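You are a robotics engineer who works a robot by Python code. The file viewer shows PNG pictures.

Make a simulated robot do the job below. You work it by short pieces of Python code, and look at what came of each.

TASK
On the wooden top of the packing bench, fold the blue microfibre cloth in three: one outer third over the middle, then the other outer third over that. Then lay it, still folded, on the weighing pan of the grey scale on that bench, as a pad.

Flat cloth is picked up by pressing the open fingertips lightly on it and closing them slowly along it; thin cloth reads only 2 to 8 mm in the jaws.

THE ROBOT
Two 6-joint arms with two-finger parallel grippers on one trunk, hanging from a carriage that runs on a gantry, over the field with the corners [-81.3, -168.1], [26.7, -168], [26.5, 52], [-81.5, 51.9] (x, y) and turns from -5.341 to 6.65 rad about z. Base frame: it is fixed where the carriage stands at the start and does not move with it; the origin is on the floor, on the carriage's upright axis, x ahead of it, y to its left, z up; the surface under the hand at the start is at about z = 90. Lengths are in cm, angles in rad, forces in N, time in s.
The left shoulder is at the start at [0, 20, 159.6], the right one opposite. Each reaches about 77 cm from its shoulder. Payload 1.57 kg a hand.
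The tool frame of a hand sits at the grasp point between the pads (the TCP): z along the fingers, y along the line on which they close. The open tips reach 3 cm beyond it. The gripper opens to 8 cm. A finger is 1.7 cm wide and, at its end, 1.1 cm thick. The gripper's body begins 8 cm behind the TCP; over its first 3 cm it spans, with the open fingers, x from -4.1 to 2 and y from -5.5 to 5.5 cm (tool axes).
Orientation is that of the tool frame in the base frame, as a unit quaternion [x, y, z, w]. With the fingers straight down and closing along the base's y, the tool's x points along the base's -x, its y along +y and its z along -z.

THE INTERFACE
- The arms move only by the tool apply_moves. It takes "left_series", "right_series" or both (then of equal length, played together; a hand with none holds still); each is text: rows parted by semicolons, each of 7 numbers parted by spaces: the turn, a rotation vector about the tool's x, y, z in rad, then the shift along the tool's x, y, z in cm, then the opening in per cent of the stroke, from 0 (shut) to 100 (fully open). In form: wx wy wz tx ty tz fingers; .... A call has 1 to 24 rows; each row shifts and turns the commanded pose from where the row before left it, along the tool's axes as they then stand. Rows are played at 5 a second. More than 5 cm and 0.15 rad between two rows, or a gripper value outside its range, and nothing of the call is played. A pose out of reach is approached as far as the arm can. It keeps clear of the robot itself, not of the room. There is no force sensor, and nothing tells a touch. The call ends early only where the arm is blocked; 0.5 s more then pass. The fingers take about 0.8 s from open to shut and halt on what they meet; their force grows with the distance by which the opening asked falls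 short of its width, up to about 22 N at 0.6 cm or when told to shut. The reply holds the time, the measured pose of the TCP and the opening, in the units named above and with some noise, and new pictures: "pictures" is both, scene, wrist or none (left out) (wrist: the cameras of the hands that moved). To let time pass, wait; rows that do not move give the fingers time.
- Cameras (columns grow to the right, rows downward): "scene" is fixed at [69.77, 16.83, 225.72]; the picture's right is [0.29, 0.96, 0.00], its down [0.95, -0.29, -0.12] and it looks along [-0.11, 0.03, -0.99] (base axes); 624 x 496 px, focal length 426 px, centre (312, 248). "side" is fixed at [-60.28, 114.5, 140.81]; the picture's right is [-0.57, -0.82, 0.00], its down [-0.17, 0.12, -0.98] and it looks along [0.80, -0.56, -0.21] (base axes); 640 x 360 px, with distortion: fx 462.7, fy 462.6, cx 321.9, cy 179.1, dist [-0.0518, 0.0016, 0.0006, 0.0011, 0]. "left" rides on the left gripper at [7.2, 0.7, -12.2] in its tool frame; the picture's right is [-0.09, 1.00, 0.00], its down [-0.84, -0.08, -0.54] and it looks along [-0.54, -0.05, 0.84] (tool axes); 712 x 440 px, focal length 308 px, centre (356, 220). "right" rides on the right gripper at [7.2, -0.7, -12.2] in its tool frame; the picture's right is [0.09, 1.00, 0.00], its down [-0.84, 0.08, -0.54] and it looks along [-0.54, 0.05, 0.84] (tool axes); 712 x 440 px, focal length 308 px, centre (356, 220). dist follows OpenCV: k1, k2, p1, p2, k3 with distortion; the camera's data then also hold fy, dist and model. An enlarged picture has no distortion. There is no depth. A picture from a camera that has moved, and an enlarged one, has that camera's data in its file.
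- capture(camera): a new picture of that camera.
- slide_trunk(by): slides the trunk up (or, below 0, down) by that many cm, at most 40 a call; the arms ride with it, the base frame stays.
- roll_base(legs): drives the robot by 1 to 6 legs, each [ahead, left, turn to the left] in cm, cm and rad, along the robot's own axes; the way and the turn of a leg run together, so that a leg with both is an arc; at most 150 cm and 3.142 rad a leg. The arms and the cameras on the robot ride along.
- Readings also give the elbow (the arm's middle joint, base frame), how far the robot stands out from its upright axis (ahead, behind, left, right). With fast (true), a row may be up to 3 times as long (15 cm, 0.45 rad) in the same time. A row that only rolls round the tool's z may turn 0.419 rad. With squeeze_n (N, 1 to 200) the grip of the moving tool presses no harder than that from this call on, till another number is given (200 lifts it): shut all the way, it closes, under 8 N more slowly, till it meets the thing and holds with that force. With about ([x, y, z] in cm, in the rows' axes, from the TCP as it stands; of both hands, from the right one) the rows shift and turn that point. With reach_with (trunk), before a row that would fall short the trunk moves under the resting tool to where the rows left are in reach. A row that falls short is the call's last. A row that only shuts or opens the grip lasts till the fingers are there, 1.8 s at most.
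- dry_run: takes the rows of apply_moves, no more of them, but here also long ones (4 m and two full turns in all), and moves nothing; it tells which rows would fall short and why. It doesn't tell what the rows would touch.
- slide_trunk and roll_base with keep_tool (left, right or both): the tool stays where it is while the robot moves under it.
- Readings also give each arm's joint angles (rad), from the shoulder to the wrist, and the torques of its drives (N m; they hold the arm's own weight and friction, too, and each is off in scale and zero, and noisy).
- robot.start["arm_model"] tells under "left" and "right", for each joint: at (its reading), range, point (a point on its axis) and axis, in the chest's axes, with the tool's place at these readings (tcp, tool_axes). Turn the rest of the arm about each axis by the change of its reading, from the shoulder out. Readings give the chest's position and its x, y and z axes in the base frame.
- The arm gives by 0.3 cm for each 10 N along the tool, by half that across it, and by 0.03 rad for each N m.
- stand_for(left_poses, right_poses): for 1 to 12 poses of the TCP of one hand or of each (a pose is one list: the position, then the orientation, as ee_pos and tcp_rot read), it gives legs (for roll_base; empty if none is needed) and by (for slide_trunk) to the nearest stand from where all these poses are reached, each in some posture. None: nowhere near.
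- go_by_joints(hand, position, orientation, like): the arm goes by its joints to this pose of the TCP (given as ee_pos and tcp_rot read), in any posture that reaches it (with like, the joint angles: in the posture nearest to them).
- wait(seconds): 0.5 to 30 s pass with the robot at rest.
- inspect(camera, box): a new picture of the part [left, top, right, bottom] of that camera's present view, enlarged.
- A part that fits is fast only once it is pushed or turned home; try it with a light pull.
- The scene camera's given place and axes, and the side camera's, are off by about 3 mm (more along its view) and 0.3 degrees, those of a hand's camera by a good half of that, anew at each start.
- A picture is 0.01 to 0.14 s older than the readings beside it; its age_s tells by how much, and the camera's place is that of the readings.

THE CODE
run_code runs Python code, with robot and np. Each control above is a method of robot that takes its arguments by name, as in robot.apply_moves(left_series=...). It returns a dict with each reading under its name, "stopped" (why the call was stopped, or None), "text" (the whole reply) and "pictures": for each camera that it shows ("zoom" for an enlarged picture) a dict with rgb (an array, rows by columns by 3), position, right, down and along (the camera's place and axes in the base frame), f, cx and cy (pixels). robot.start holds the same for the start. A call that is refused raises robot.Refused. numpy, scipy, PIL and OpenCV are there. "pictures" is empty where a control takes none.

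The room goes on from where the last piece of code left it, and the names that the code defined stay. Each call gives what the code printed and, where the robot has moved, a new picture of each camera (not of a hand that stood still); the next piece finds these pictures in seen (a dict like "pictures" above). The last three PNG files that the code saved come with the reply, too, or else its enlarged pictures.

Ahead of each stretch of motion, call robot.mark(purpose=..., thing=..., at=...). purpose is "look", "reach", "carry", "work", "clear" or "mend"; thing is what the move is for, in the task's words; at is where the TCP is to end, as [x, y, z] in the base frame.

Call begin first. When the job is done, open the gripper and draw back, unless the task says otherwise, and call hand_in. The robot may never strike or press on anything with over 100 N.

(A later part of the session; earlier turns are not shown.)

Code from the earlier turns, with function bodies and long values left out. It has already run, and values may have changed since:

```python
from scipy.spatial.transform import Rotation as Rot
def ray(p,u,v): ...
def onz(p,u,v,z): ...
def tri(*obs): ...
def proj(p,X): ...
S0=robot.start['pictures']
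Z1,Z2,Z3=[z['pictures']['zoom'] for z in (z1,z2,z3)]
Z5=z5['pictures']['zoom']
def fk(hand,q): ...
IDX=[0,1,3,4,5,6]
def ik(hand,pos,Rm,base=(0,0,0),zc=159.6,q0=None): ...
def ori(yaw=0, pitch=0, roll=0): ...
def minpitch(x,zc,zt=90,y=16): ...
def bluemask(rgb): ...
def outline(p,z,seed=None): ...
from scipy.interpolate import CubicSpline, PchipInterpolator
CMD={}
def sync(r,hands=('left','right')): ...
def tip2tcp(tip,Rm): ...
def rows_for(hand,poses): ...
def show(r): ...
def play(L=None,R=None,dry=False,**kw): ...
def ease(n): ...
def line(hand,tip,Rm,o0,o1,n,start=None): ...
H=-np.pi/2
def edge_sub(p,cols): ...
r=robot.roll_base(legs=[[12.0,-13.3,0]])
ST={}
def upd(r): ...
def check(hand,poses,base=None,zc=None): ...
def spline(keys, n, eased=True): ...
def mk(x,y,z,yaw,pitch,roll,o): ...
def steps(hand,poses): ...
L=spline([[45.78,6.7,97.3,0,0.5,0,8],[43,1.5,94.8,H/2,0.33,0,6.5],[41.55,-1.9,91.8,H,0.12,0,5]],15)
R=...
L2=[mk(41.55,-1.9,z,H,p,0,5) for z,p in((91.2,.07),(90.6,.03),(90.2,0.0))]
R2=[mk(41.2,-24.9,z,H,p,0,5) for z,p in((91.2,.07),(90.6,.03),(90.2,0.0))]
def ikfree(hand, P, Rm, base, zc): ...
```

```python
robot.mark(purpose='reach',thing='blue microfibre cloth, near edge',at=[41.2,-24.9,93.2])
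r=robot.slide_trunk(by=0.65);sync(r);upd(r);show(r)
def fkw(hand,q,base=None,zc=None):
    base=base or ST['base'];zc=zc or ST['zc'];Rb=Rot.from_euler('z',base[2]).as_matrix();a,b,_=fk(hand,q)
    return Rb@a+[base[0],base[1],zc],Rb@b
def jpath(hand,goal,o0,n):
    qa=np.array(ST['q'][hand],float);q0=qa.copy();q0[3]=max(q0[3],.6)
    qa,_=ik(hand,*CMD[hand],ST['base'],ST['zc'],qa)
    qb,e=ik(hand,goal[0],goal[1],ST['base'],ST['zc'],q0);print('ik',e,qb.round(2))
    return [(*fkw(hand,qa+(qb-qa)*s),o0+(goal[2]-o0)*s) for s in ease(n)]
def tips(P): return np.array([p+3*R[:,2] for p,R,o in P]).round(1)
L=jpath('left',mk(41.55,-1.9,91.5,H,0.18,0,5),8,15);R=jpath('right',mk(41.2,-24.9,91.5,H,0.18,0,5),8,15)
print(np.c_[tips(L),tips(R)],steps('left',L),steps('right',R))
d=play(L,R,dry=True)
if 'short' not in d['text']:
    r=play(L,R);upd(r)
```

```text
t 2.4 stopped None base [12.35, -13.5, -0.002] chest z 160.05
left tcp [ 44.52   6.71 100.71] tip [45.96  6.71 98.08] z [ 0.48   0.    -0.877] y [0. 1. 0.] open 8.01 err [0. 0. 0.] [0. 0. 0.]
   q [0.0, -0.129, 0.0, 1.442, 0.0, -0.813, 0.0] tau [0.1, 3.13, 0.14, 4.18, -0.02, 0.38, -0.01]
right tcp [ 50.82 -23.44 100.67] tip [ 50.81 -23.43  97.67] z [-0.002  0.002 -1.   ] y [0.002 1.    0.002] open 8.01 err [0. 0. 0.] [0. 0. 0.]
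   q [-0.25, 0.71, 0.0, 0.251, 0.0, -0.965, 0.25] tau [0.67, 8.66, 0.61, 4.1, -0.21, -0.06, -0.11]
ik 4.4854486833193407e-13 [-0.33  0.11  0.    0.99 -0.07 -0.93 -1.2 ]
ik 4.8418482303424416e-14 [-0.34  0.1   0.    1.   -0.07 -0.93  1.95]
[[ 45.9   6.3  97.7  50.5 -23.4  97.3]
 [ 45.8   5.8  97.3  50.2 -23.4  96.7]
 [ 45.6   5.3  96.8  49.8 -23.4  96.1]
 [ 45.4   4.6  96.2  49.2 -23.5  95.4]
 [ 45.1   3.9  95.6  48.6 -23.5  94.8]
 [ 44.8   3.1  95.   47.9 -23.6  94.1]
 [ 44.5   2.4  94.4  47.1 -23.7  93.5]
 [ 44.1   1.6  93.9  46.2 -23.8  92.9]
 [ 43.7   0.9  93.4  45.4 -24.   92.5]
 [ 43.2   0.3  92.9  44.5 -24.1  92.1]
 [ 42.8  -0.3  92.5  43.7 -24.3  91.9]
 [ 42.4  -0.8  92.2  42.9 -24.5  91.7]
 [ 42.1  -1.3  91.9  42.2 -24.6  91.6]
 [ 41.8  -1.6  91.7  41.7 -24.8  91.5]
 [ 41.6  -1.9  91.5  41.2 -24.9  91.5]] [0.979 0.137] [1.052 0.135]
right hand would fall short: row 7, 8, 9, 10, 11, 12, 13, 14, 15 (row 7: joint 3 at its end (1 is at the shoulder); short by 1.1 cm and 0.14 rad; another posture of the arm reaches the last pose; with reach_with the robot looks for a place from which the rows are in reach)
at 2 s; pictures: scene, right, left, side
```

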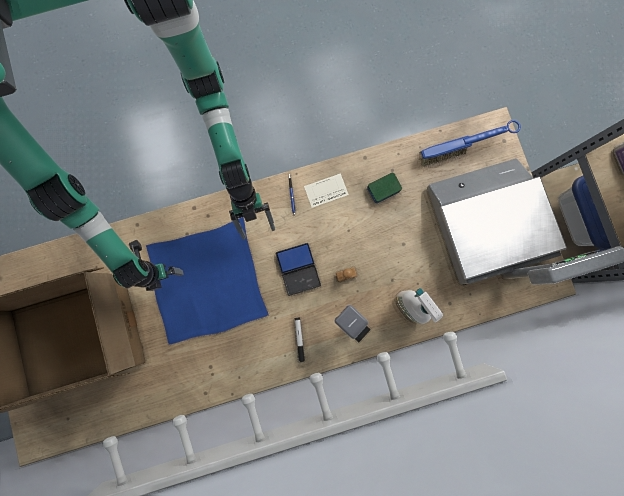

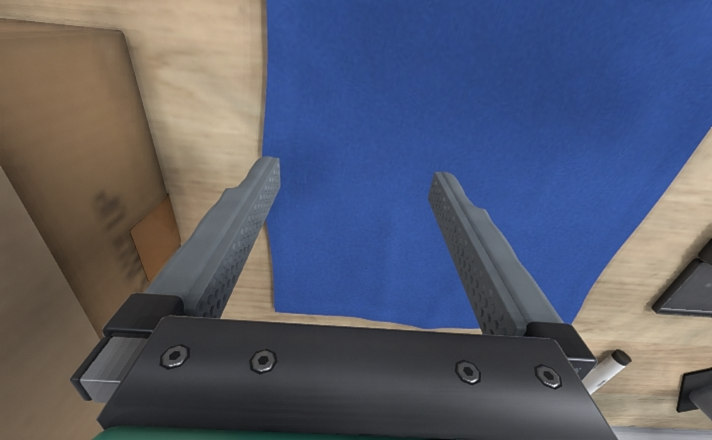

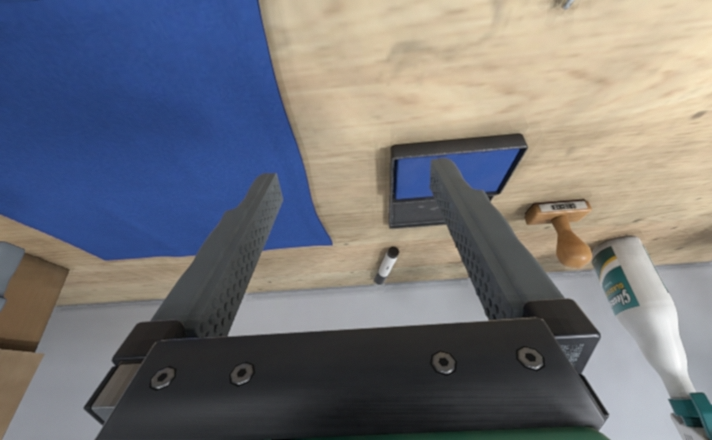

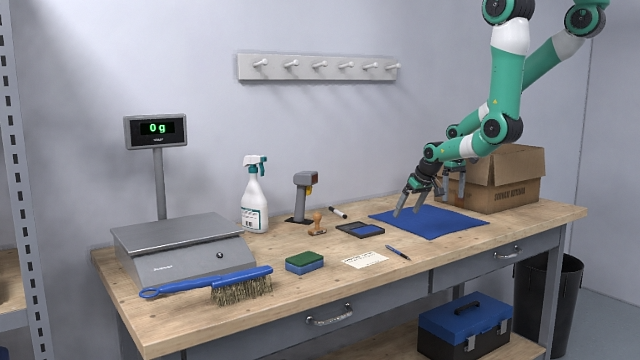

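```python
def jpath2(hand,goal,o0,n,bump):
    qa=np.array(ST['q'][hand],float);q0=qa.copy();q0[3]=max(q0[3],.6)
    qb,e=ik(hand,goal[0],goal[1],ST['base'],ST['zc'],q0)
    P0,R0=fkw(hand,qa);dP=CMD[hand][0]-P0
    out=[]
    for s in ease(n):
        P,Rm=fkw(hand,qa+(qb-qa)*s+bump(s));out.append((P+dP*(1-s),Rm,o0+(goal[2]-o0)*s))
    return out
G=mk(41.2,-24.9,91.5,H,0.18,0,5)
for a,b in[(0.1,0),(0.2,0),(0.1,0.2),(0.2,0.3),(0.15,-0.1)]:
    def bump(s):
        k=np.sin(np.pi*s**0.6);return np.array([0,-0.5*b*k,0,b*k,0,a*k-0.5*b*k*0,0])
    R=jpath2('right',G,8,15,bump);print(a,b,steps('right',R),tips(R)[[1,4,7,10]].tolist());d=play(None,R,dry=True)
```

```text
0.1 0 [1.306 0.134] [[51.8, -23.0, 96.8], [51.0, -22.8, 95.0], [48.2, -23.2, 93.2], [44.6, -23.9, 92.0]]
every row is in reach
0.2 0 [1.71  0.134] [[53.5, -22.6, 97.0], [53.4, -22.1, 95.5], [50.1, -22.5, 93.7], [45.6, -23.6, 92.2]]
every row is in reach
0.1 0.2 [1.498 0.134] [[53.0, -22.7, 96.8], [52.4, -22.4, 95.7], [49.1, -22.9, 94.2], [45.0, -23.8, 92.6]]
right hand would fall short: row 4, 5, 6, 7, 8, 9, 10, 11, 12, 14 (row 4: joint 3 at its end (1 is at the shoulder); short by 0.5 cm and 0.105 rad; another posture of the arm reaches the last pose; with reach_with the robot looks for a place from which the rows are in reach)
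0.2 0.3 [2.728 0.167] [[55.1, -22.1, 97.3], [55.2, -21.6, 97.1], [51.3, -22.2, 95.5], [46.2, -23.4, 93.3]]
every row is in reach
0.15 -0.1 [1.359 0.134] [[52.0, -23.0, 96.9], [51.4, -22.7, 95.1], [48.6, -23.0, 93.1], [44.9, -23.8, 91.9]]
every row is in reach
at 2 s; pictures: scene, side
```

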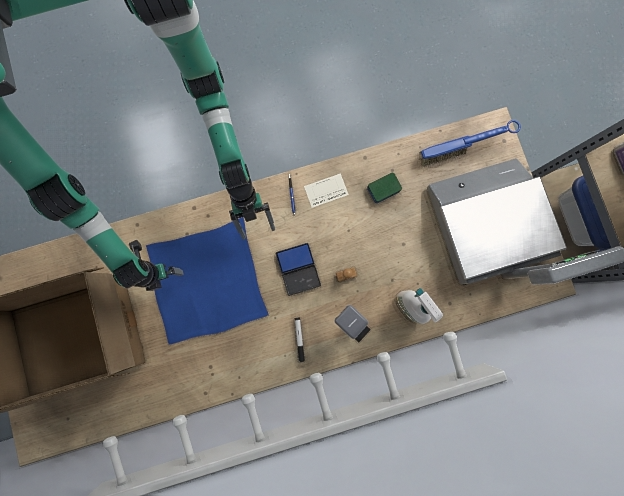

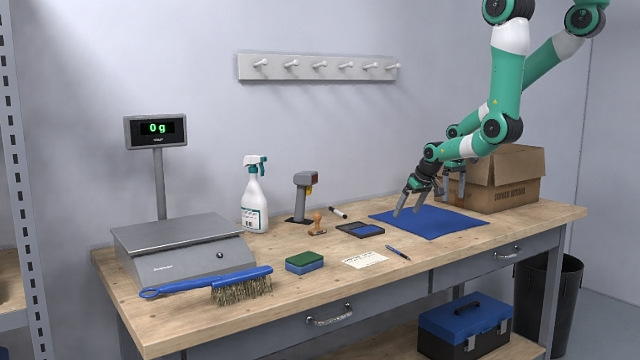

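```python
def bump(s):
    k=np.sin(np.pi*s**0.6);return np.array([0,0,0,0,0,0.15*k,0])
R=jpath2('right',G,8,15,bump)
R=[(P+[0,0,0.6*np.sin(np.pi*s**2)],Rm,o) for (P,Rm,o),s in zip(R,ease(15))]
d=play(L,R,dry=True)
if 'short' not in d['text']:
    robot.mark(purpose='reach',thing='blue microfibre cloth, near edge',at=[41.2,-24.9,93.2])
    r=play(L,R);upd(r)
```

```text
every row is in reach
t 6.4 stopped None base [12.35, -13.5, -0.002] chest z 160.21
left tcp [40.97 -1.94 94.45] tip [41.5  -1.95 91.5 ] z [ 0.176 -0.002 -0.984] y [ 0.984 -0.004  0.176] open 5.0 err [-0.04 -0.04 -0.  ] [-0.001  0.003 -0.004]
   q [-0.337, 0.113, 0.0, 0.97, -0.07, -0.915, -1.199] tau [0.12, 5.23, 0.02, 3.29, -0.06, 0.17, 0.04]
right tcp [ 40.67 -24.88  94.44] tip [ 41.21 -24.88  91.49] z [ 0.182 -0.002 -0.983] y [ 0.983 -0.001  0.182] open 5.02 err [ 0.01  0.02 -0.01] [-0.001 -0.003 -0.002]
   q [-0.328, 0.096, 0.0, 0.997, -0.077, -0.922, 1.941] tau [0.25, 4.72, 0.67, 5.65, -0.3, 0.22, -0.07]
at 6 s; pictures: scene, right, left, side
```

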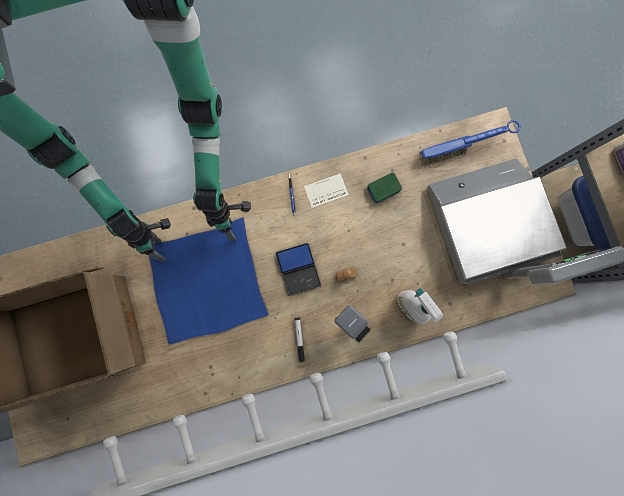

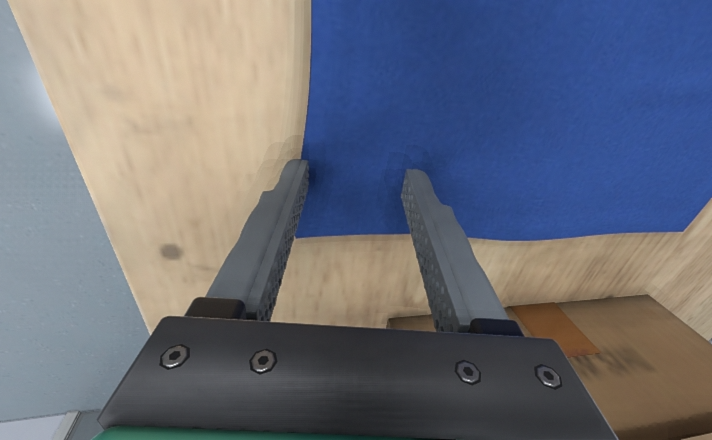

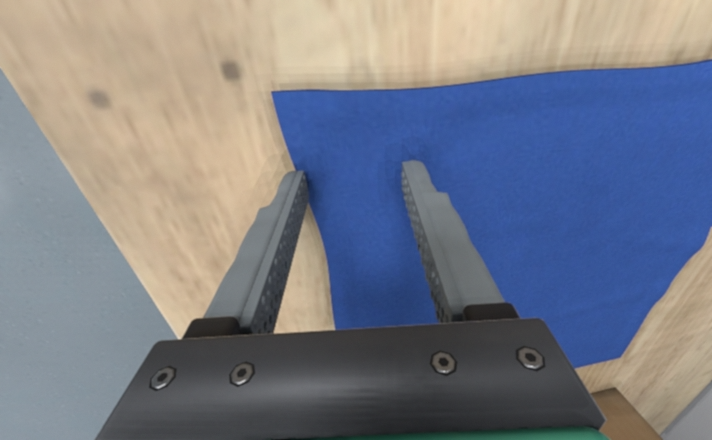

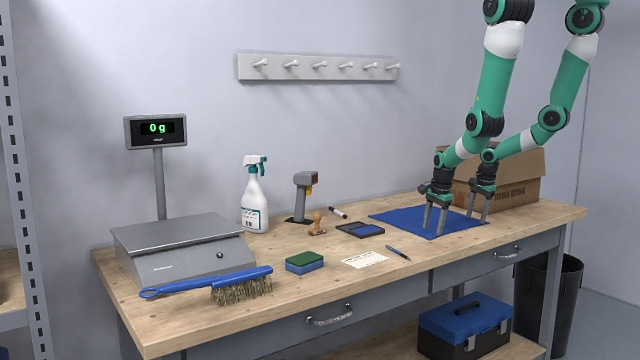

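```python
for h,y in(('left',-1.9),('right',-24.9)):
    O=outline(seen[h],90.4)
    for yy in (y+2.5,y+1.5):
        s=O[np.abs(O[:,1]-yy)<0.1];print(h,yy,s[:,0].min().round(2))
L2=[mk(41.55,-1.9,z,H,p,0,5) for z,p in((91.1,.125),(90.75,.07),(90.45,.025),(90.25,0.003),(90.15,0.003))]
R2=[mk(41.25,-24.9,z,H,p,0,5) for z,p in((91.1,.125),(90.75,.07),(90.45,.025),(90.25,0.003),(90.15,0.003))]
d=play(L2,R2,dry=True)
if 'short' not in d['text']:
    r=play(L2,R2);upd(r)
    a=robot.inspect(camera='left',box=[256,110,456,230]);b=robot.inspect(camera='right',box=[256,110,456,230]);c=robot.inspect(camera='side',box=[410,195,510,251])
```

```text
left 0.6000000000000001 38.1
left -0.3999999999999999 38.21
right -22.4 38.67
right -23.4 38.52
every row is in reach
t 7.8 stopped None base [12.34, -13.5, -0.002] chest z 160.25
left tcp [41.46 -1.95 93.18] tip [41.47 -1.94 90.18] z [ 0.003  0.003 -1.   ] y [ 1.    -0.004  0.003] open 5.0 err [-0.08 -0.05  0.03] [ 0.003  0.    -0.004]
   q [-0.291, 0.382, 0.0, 0.496, -0.002, -0.876, -1.283] tau [0.26, 6.29, 0.07, 1.49, -0.08, 0.73, -0.02]
right tcp [ 41.3  -24.87  93.3 ] tip [ 41.31 -24.86  90.3 ] z [ 0.003  0.003 -1.   ] y [ 1.    -0.     0.003] open 4.98 err [0.06 0.03 0.15] [0.003 0.    0.   ]
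   q [-0.278, 0.349, 0.0, 0.557, 0.002, -0.902, 1.847] tau [0.93, 4.52, 0.49, 2.36, -0.27, 0.58, -0.13]
at 8 s; pictures: scene, right, left, side, 034_zoom.png, 035_zoom.png, 036_zoom.png
```

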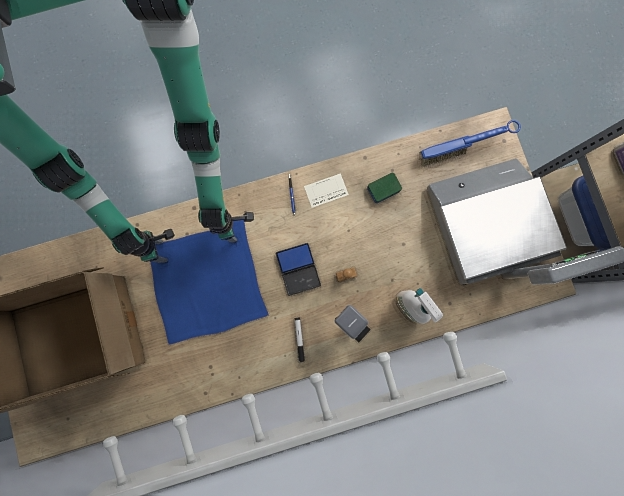

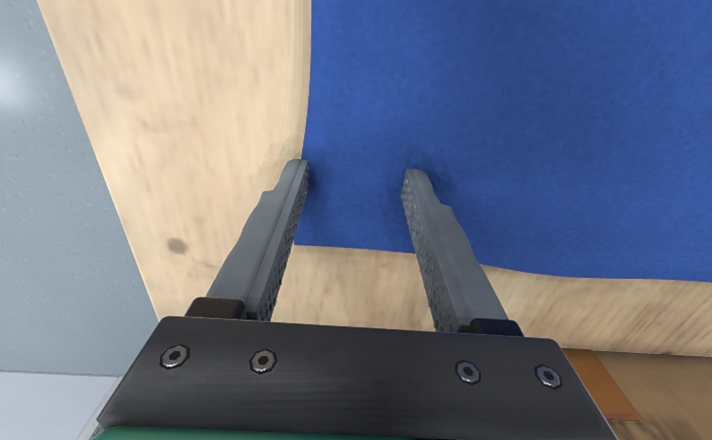

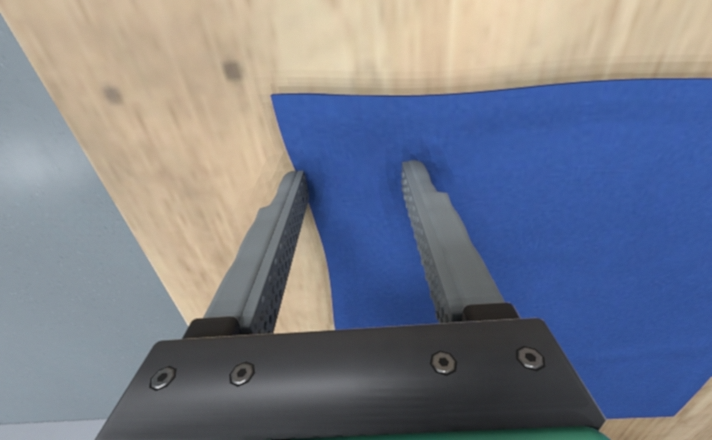

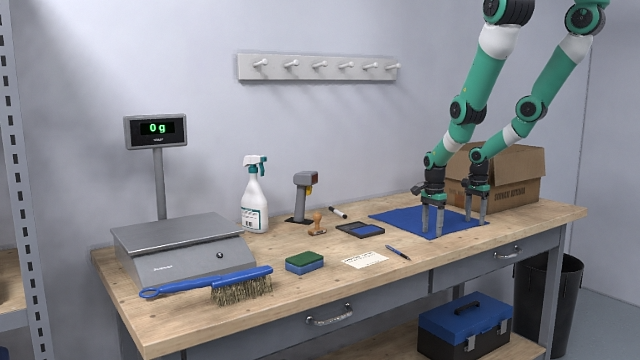

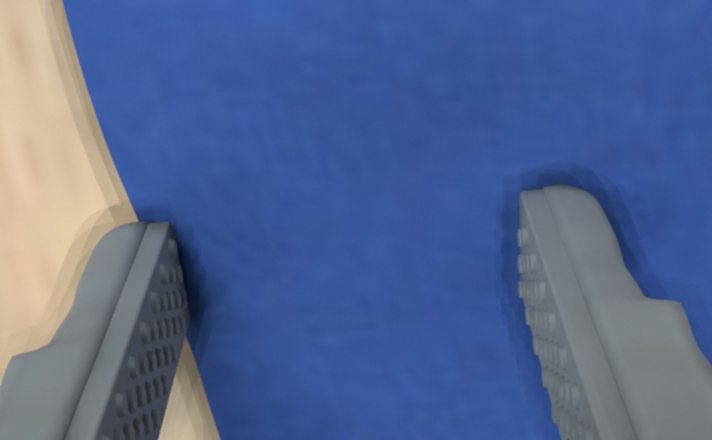

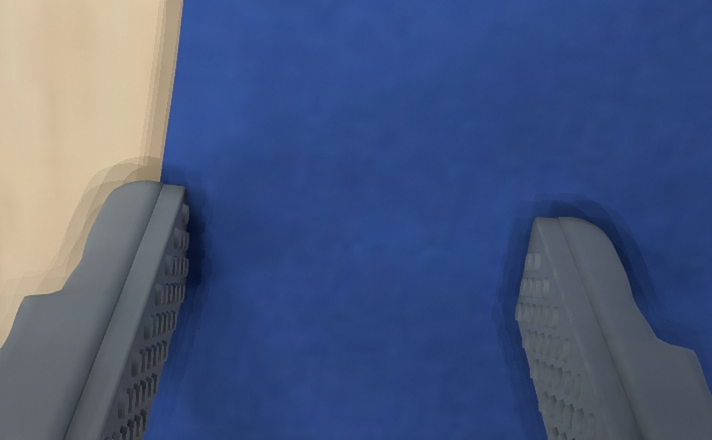

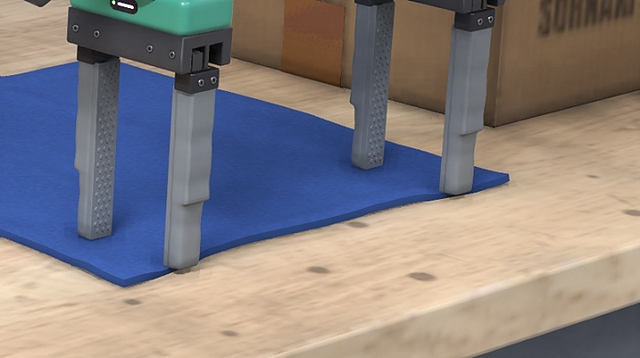

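```python
robot.mark(purpose='work',thing='blue microfibre cloth, pinch the near edge',at=[41.25,-24.9,93.1])
os_=[5,4.6,4.2,3.8,3.4,3.0,2.6]
L=[mk(41.55,-1.9,90.03,H,0.003,0,o) for o in os_];R=[mk(41.25,-24.9,90.08,H,0.003,0,o) for o in os_]
d=play(L,R,dry=True)
r=play(L,R);upd(r)
a=robot.inspect(camera='left',box=[236,70,476,230]);b=robot.inspect(camera='right',box=[236,110,476,270]);c=robot.inspect(camera='side',box=[410,195,510,251])
```

```text
every row is in reach
t 10.2 stopped None base [12.35, -13.5, -0.002] chest z 160.19
left tcp [42.04 -1.95 93.36] tip [42.05 -1.95 90.36] z [ 0.004  0.001 -1.   ] y [ 1.    -0.004  0.004] open 2.49 err [ 0.5  -0.05  0.33] [ 0.001 -0.001 -0.004]
   q [-0.288, 0.431, 0.0, 0.396, -0.002, -0.826, -1.285] tau [0.68, 2.31, -0.07, -0.89, -0.13, 0.29, -0.05]
right tcp [ 41.69 -24.83  93.35] tip [ 41.71 -24.83  90.35] z [ 0.007 -0.001 -1.   ] y [ 1.    -0.003  0.007] open 2.5 err [0.45 0.07 0.27] [-0.001 -0.004 -0.003]
   q [-0.281, 0.367, 0.0, 0.525, -0.003, -0.888, 1.855] tau [1.32, 3.38, 0.57, 0.5, -0.27, 0.21, -0.16]
at 10 s; pictures: scene, right, left, side, 040_zoom.png, 041_zoom.png, 042_zoom.png
```

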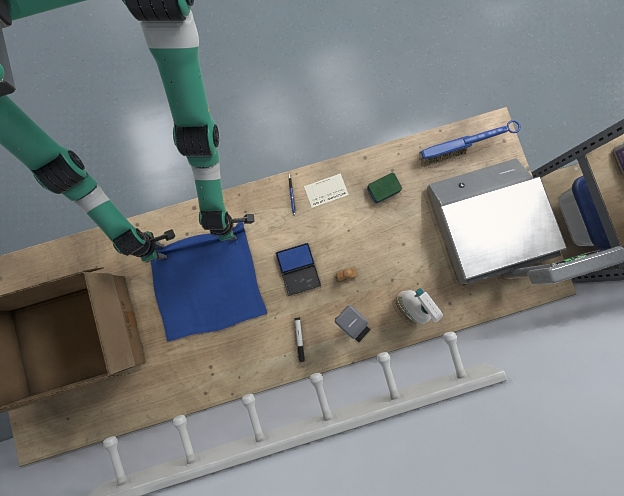

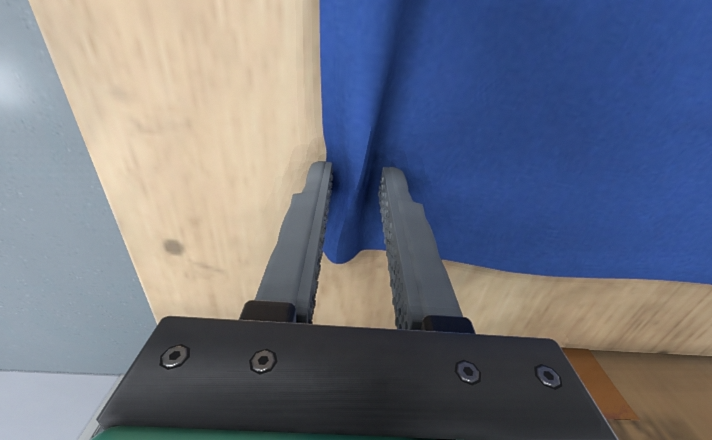

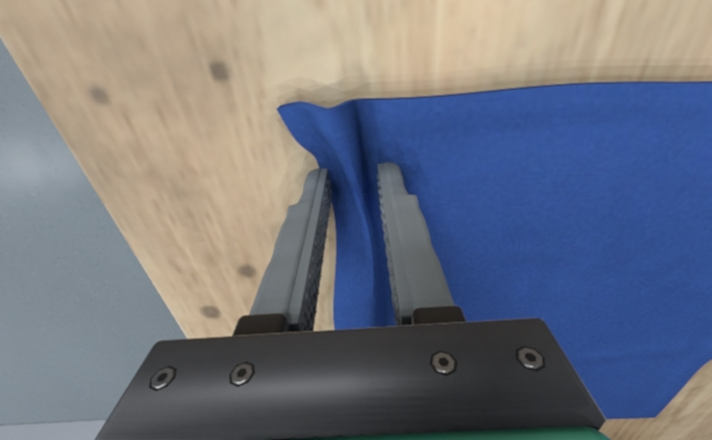

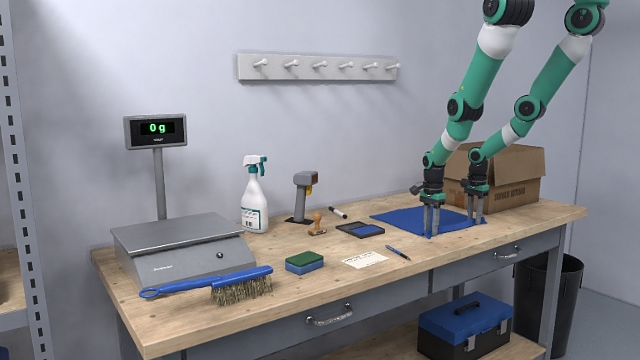

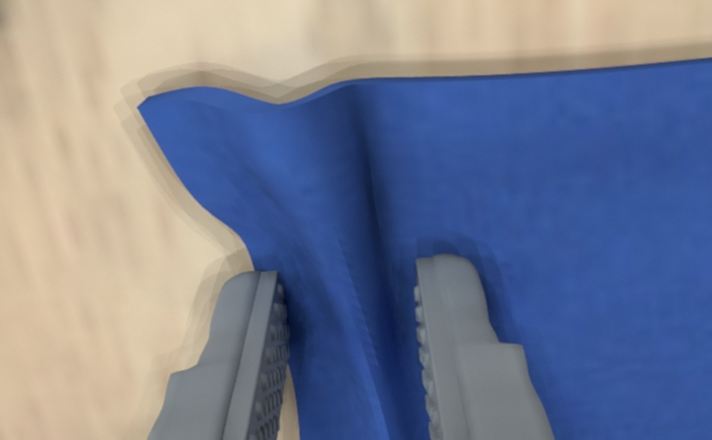

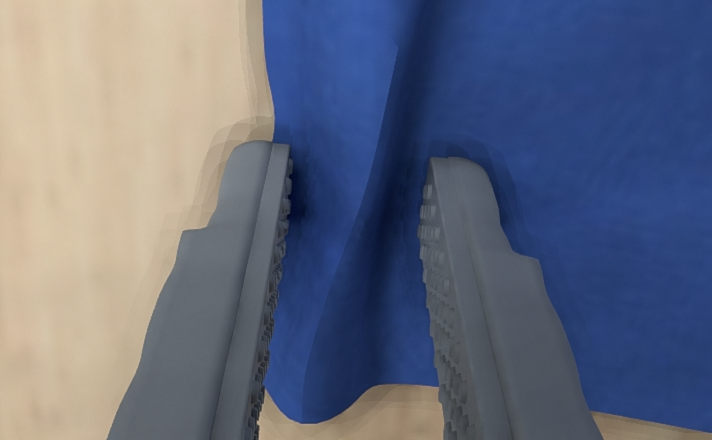

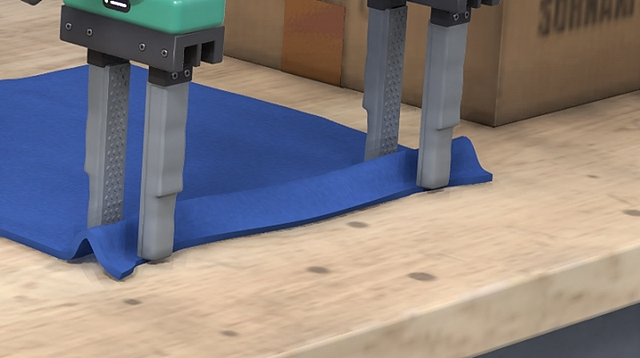

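```python
os_=[2.1,1.7,1.3,0.9,0.45,0,0]
L=[mk(41.55,-1.9,90.12,H,0.003,0,o) for o in os_];R=[mk(41.25,-24.9,90.14,H,0.003,0,o) for o in os_]
r=play(L,R);upd(r)
a=robot.inspect(camera='left',box=[236,70,476,230]);b=robot.inspect(camera='right',box=[236,110,476,270]);c=robot.inspect(camera='side',box=[410,195,510,251])
```

```text
t 12.6 stopped None base [12.35, -13.5, -0.002] chest z 160.17
left tcp [41.89 -1.86 93.23] tip [41.91 -1.86 90.23] z [ 0.007 -0.001 -1.   ] y [ 1.    -0.006  0.007] open 0.46 err [0.35 0.04 0.11] [-0.001 -0.004 -0.006]
   q [-0.288, 0.38, 0.0, 0.501, 0.0, -0.874, -1.286] tau [0.32, 4.39, 0.04, 0.82, -0.07, -0.25, -0.03]
right tcp [ 41.45 -24.91  93.37] tip [ 41.47 -24.91  90.37] z [ 0.007 -0.001 -1.   ] y [1.    0.003 0.007] open 0.45 err [ 0.21 -0.01  0.23] [-0.001 -0.004  0.003]
   q [-0.283, 0.353, 0.0, 0.555, -0.002, -0.902, 1.848] tau [0.77, 4.37, 0.64, 1.71, -0.1, -0.05, -0.14]
at 13 s; pictures: scene, right, left, side, 045_zoom.png, 046_zoom.png, 047_zoom.png
```

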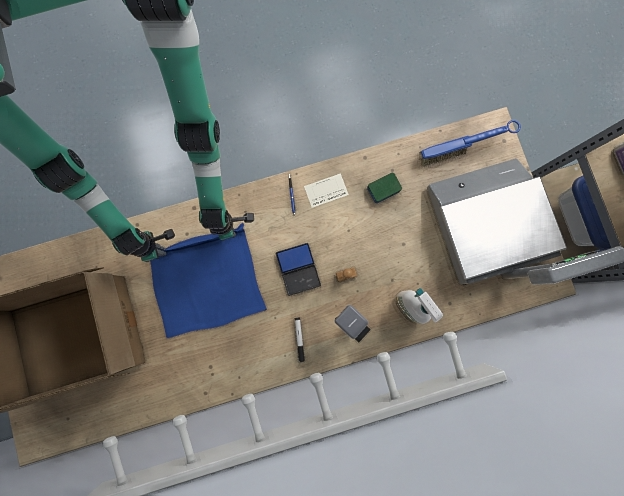

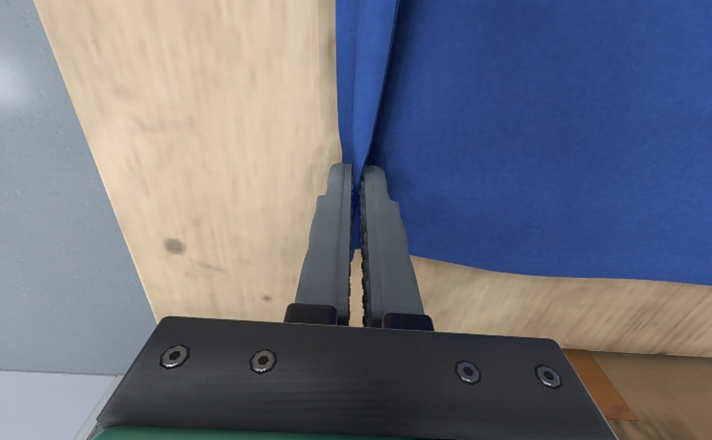

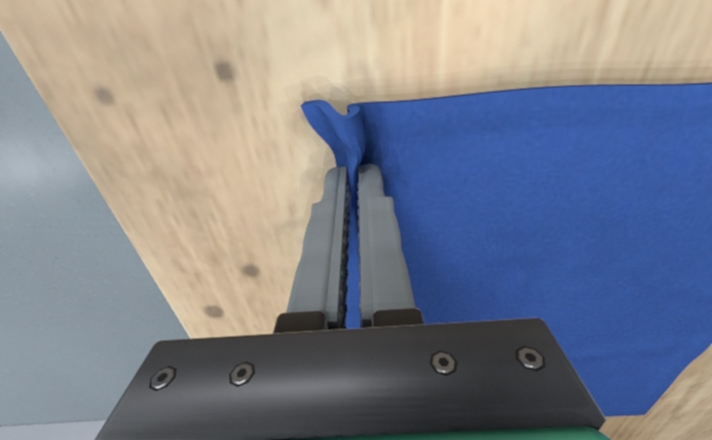

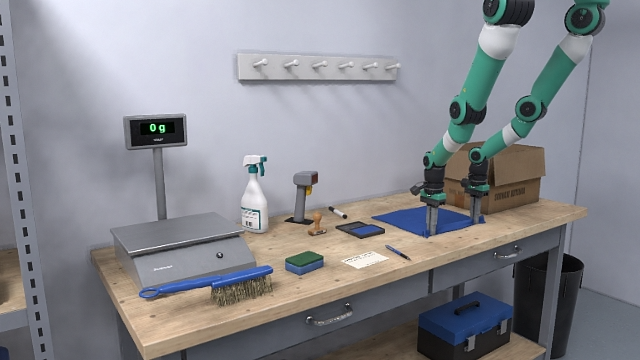

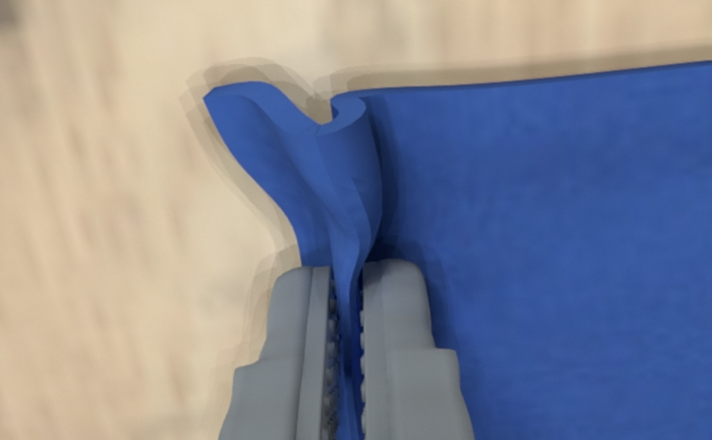

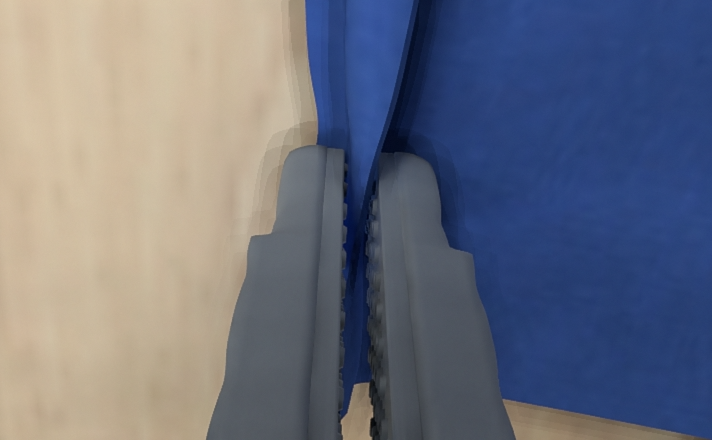

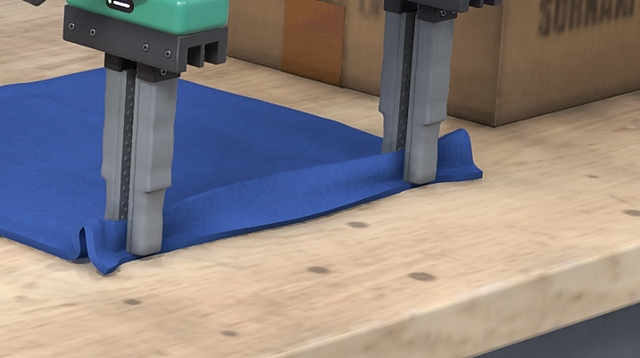

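```python
def scene_zoom(box): return robot.inspect(camera='scene',box=box)['pictures']['zoom']
Zs=scene_zoom([120,195,300,355]);O=outline(Zs,90.3)
print([ (y,O[np.abs(O[:,1]-y)<0.15][:,0].max().round(2)) for y in (1,-2,-7,-13,-19,-25,-28)])
def both(keys,n,dx=(0,0),ys=(-1.9,-24.9),eased=True):
    out=[]
    for d,y in zip(dx,ys): out.append(spline([[k[0]+d,y,k[1],H,k[2],0,k[3]] for k in keys],n,eased))
    return out
L,R=both([(41.4,90.13,0.003,0),(41.0,90.75,0.1,0),(39.8,91.4,0.22,0),(36,91.8,0.33,0),(31.2,92,0.4,0)],14,dx=(0.15,-0.15))
print([np.round(ikfree('right',P,Rm,ST['base'],ST['zc']),2).tolist() for P,Rm,o in R],steps('left',L))
d=play(L,R,dry=True)
if 'short' not in d['text']:
    robot.mark(purpose='work',thing='blue microfibre cloth, lift the near edge and draw the cloth within reach',at=[29.9,-24.9,94.8])
    r=play(L,R);upd(r)
    Zs=scene_zoom([110,165,290,325]);O=outline(Zs,90.3)
    print([ (y,O[np.abs(O[:,1]-y)<0.15][:,0].max().round(2)) for y in (1,-2,-7,-13,-19,-25,-28)])
    c=robot.inspect(camera='side',box=[390,185,540,269])
```

```text
[(1, np.float64(68.61)), (-2, np.float64(68.72)), (-7, np.float64(68.89)), (-13, np.float64(69.41)), (-19, np.float64(68.65)), (-25, np.float64(68.28)), (-28, np.float64(68.27))]
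[[0.65, -0.92, 0.3], [0.76, -0.94, 0.24], [0.87, -0.94, 0.17], [0.98, -0.93, 0.1], [1.06, -0.9, 0.03], [1.13, -0.88, -0.02], [1.19, -0.85, -0.08], [1.23, -0.83, -0.14], [1.27, -0.81, -0.18], [1.3, -0.79, -0.22], [1.32, -0.78, -0.26], [1.33, -0.78, -0.28], [1.34, -0.78, -0.3], [1.35, -0.78, -0.32]] [1.33 0.05]
every row is in reach
t 16.6 stopped None base [12.35, -13.5, -0.002] chest z 160.24
left tcp [30.14 -1.67 94.74] tip [31.28 -1.68 91.97] z [ 0.382 -0.004 -0.924] y [ 0.924 -0.001  0.382] open 0.46 err [-0.04  0.23 -0.02] [-0.004  0.009 -0.002]
   q [-0.745, -0.314, 0.0, 1.354, -0.374, -0.78, -0.593] tau [0.89, -0.24, -0.07, 3.12, -0.48, -0.06, -0.06]
right tcp [ 29.87 -25.    94.63] tip [ 31.03 -25.    91.87] z [ 0.388  0.001 -0.922] y [0.922 0.003 0.388] open 0.44 err [-0.01 -0.1  -0.13] [-0.001  0.001  0.003]
   q [-0.763, -0.323, 0.0, 1.353, -0.396, -0.773, 2.578] tau [1.18, 0.58, 0.56, 4.42, -0.62, -0.08, -0.12]
[(1, np.float64(58.01)), (-2, np.float64(58.1)), (-7, np.float64(58.39)), (-13, np.float64(58.9)), (-19, np.float64(58.21)), (-25, np.float64(57.97)), (-28, np.float64(58.0))]
at 17 s; pictures: scene, right, left, side, 049_zoom.png, 052_zoom.png, 053_zoom.png
```

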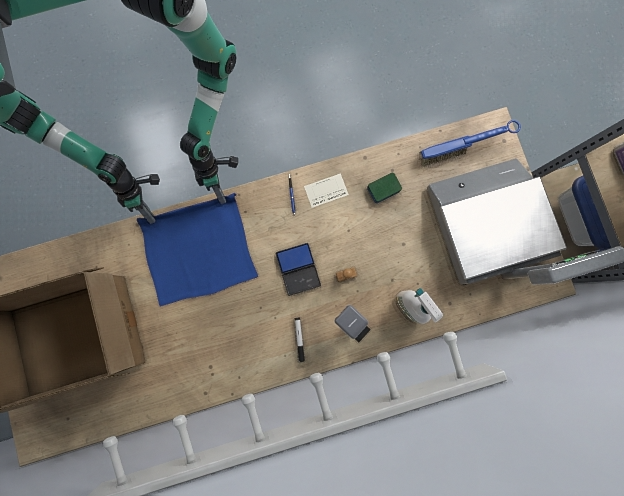

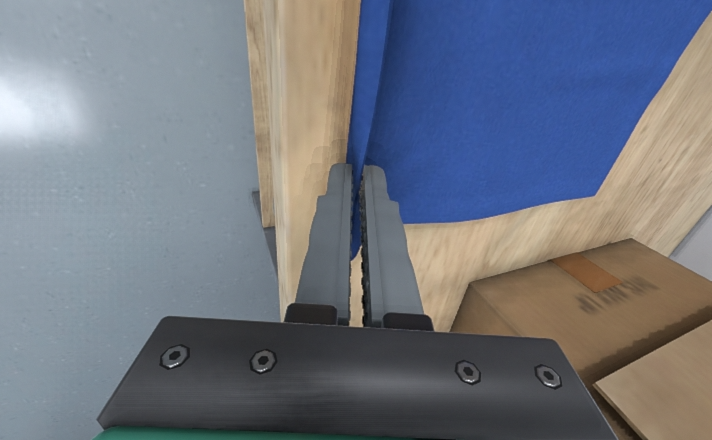

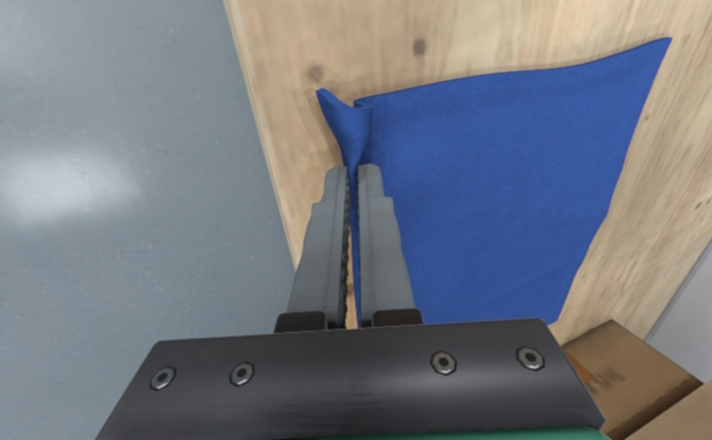

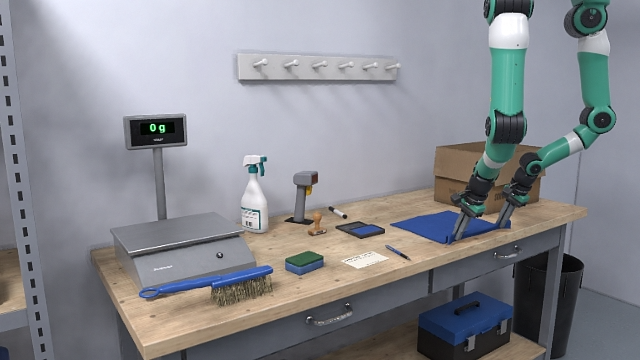

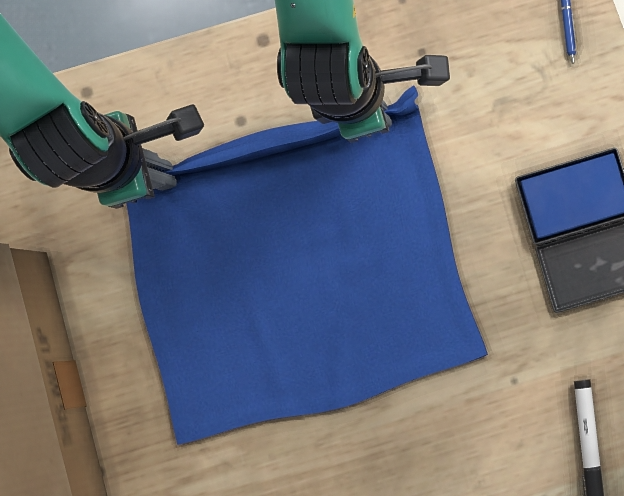

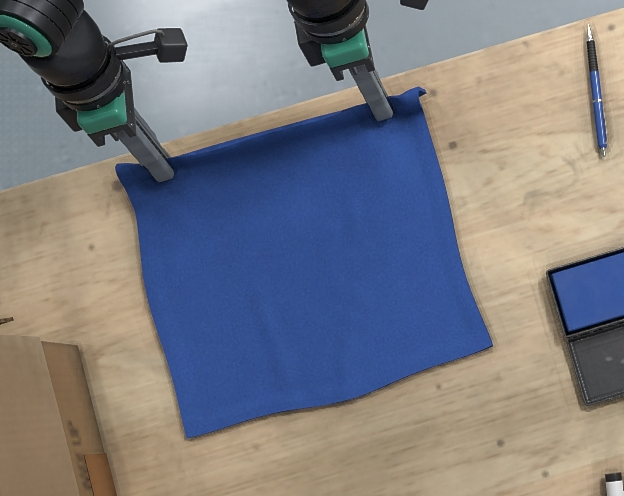

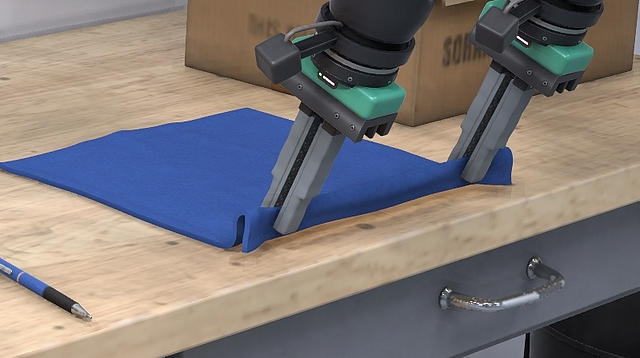

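```python
keys=[(31.2,92,0.4,0),(32.5,93.7,0.42,0),(35,95.1,0.45,0),(37.6,95.2,0.45,0),(40.0,93.9,0.36,0),(41.0,92.6,0.27,0),(41.25,91.7,0.2,0)]
L,R=both(keys,16,dx=(0.12,-0.12))
print([np.round(ikfree('right',P,Rm,ST['base'],ST['zc'])[1],2) for P,Rm,o in R],steps('left',L))
d=play(L,R,dry=True)
if 'short' not in d['text']:
    robot.mark(purpose='work',thing='blue microfibre cloth, fold the near third over the middle',at=[40.5,-24.9,94.6])
    r=play(L,R);upd(r)
    Zs=scene_zoom([110,165,290,325]);O=outline(Zs,90.3)
    print([ (y,O[np.abs(O[:,1]-y)<0.15][:,0].min().round(2),O[np.abs(O[:,1]-y)<0.15][:,0].max().round(2)) for y in (1,-2,-7,-13,-19,-25,-28)])
    c=robot.inspect(camera='side',box=[400,190,510,252]);a=robot.inspect(camera='left',box=[216,50,496,230])
```

```text
[np.float64(-0.79), np.float64(-0.81), np.float64(-0.82), np.float64(-0.83), np.float64(-0.83), np.float64(-0.83), np.float64(-0.83), np.float64(-0.82), np.float64(-0.83), np.float64(-0.84), np.float64(-0.86), np.float64(-0.88), np.float64(-0.89), np.float64(-0.9), np.float64(-0.91), np.float64(-0.91)] [1.208 0.04 ]
every row is in reach
t 20.3 stopped None base [12.35, -13.5, -0.002] chest z 160.24
left tcp [40.8  -1.79 94.73] tip [41.4  -1.79 91.79] z [ 0.2  -0.   -0.98] y [ 0.98  -0.004  0.2  ] open 0.46 err [0.03 0.11 0.09] [ 0.    -0.001 -0.004]
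   q [-0.342, 0.079, 0.0, 1.026, -0.084, -0.916, -1.187] tau [1.01, 5.03, 0.04, 2.67, -0.2, 0.04, -0.04]
right tcp [ 40.32 -24.88  94.55] tip [ 40.93 -24.89  91.61] z [ 0.203 -0.003 -0.979] y [0.979 0.002 0.203] open 0.44 err [-0.21  0.02 -0.09] [-0.003 -0.004  0.001]
   q [-0.342, 0.066, 0.0, 1.037, -0.087, -0.913, 1.958] tau [1.04, 4.01, 0.46, 4.41, -0.46, -0.08, -0.14]
[(1, np.float64(37.08), np.float64(57.99)), (-2, np.float64(42.28), np.float64(58.1)), (-7, np.float64(42.19), np.float64(58.36)), (-13, np.float64(42.24), np.float64(58.9)), (-19, np.float64(42.18), np.float64(58.17)), (-25, np.float64(42.23), np.float64(57.94)), (-28, np.float64(39.58), np.float64(58.0))]
at 20 s; pictures: scene, right, left, side, 057_zoom.png, 058_zoom.png, 059_zoom.png
```

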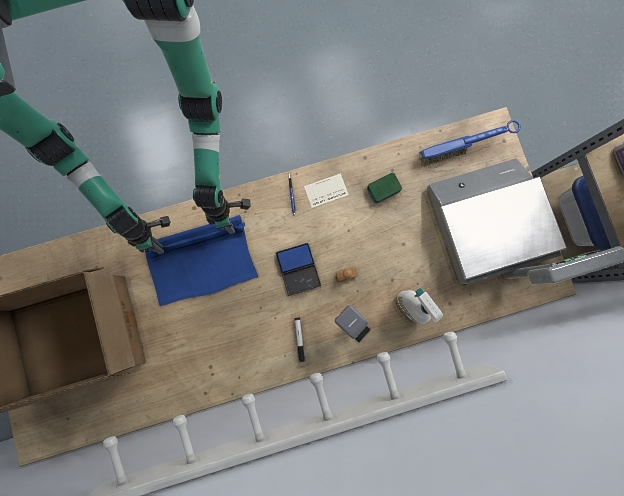

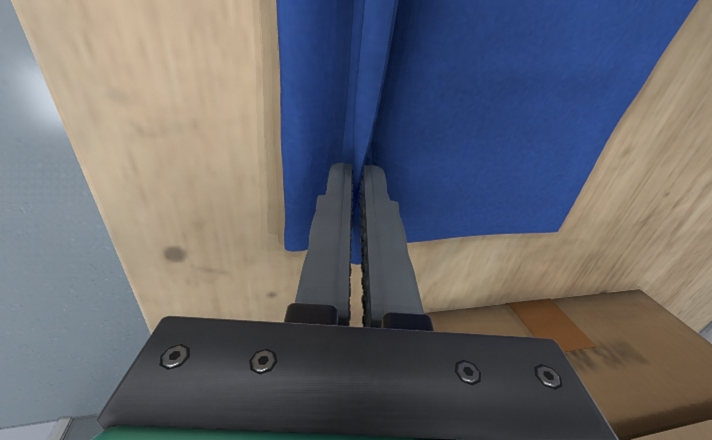

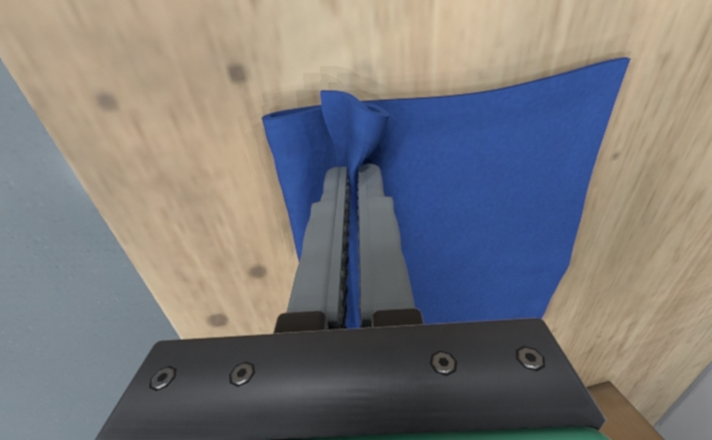

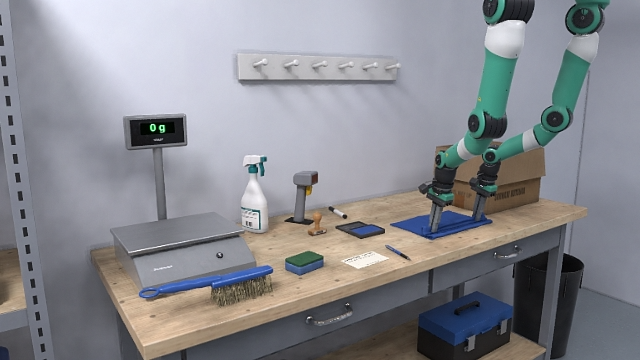

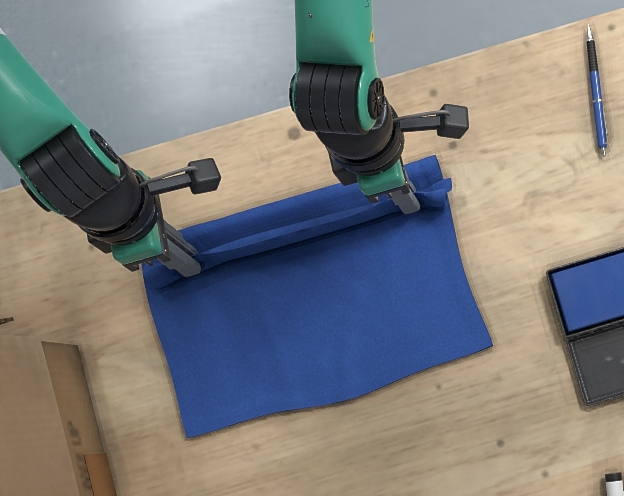

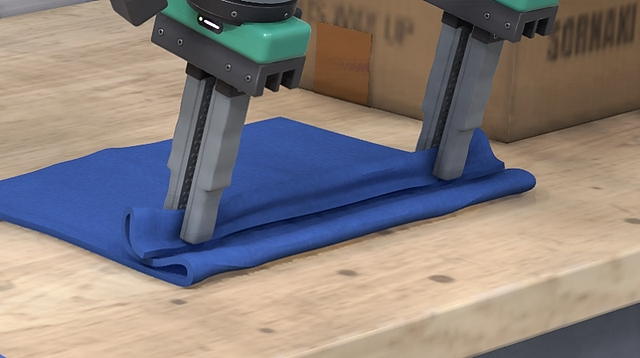

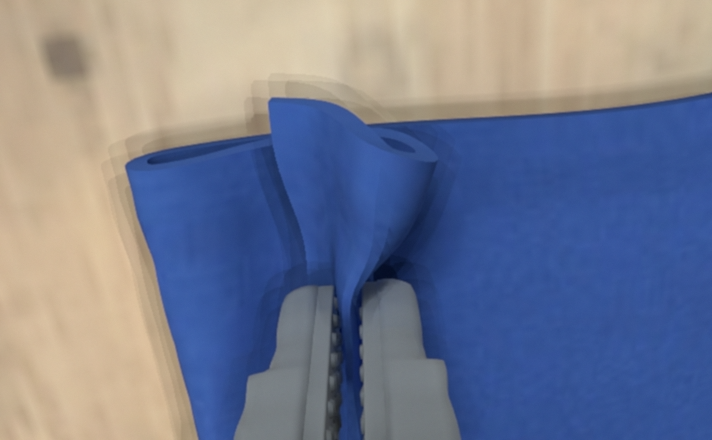

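```python
robot.mark(purpose='clear',thing='blue microfibre cloth, let go of the first flap',at=[43.2,-24.9,94.6])
L=[];R=[]
for o in (1.3,2.4,3.6,4.7,5.2):
    x=41.25+(o-0.45)/2*0.98;z=91.7-0.05*o/5.2
    L.append(mk(x+0.12,-1.9,z-0.05,H,0.2,0,o));R.append(mk(x-0.05,-24.9,z+0.03,H,0.2,0,o))
d=play(L,R,dry=True)
def look(box=[110,165,290,325],sbox=[380,190,510,263]):
    global Zs,Zside,Zl
    Zs=scene_zoom(box);Zside=robot.inspect(camera='side',box=sbox)['pictures']['zoom'];Zl=robot.inspect(camera='left',box=[186,30,526,240])['pictures']['zoom']
if 'short' not in d['text']:
    r=play(L,R);upd(r);look()
```

```text
every row is in reach
t 21.9 stopped None base [12.35, -13.5, -0.002] chest z 160.24
left tcp [43.06 -1.75 94.53] tip [43.66 -1.76 91.59] z [ 0.198 -0.002 -0.98 ] y [ 0.98  -0.004  0.198] open 5.15 err [-0.04  0.15 -0.01] [-0.001  0.    -0.004]
   q [-0.314, 0.171, 0.0, 0.89, -0.079, -0.873, -1.215] tau [0.07, 6.5, 0.03, 2.99, -0.11, 0.24, -0.02]
right tcp [ 42.86 -24.86  94.49] tip [ 43.47 -24.87  91.55] z [ 0.203 -0.003 -0.979] y [0.979 0.002 0.203] open 5.17 err [-0.07  0.04 -0.13] [-0.003 -0.004  0.001]
   q [-0.311, 0.162, 0.0, 0.908, -0.082, -0.876, 1.925] tau [0.8, 5.33, 0.67, 4.72, -0.27, 0.5, -0.15]
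at 22 s; pictures: scene, right, left, side, 063_zoom.png, 064_zoom.png, 065_zoom.png
```

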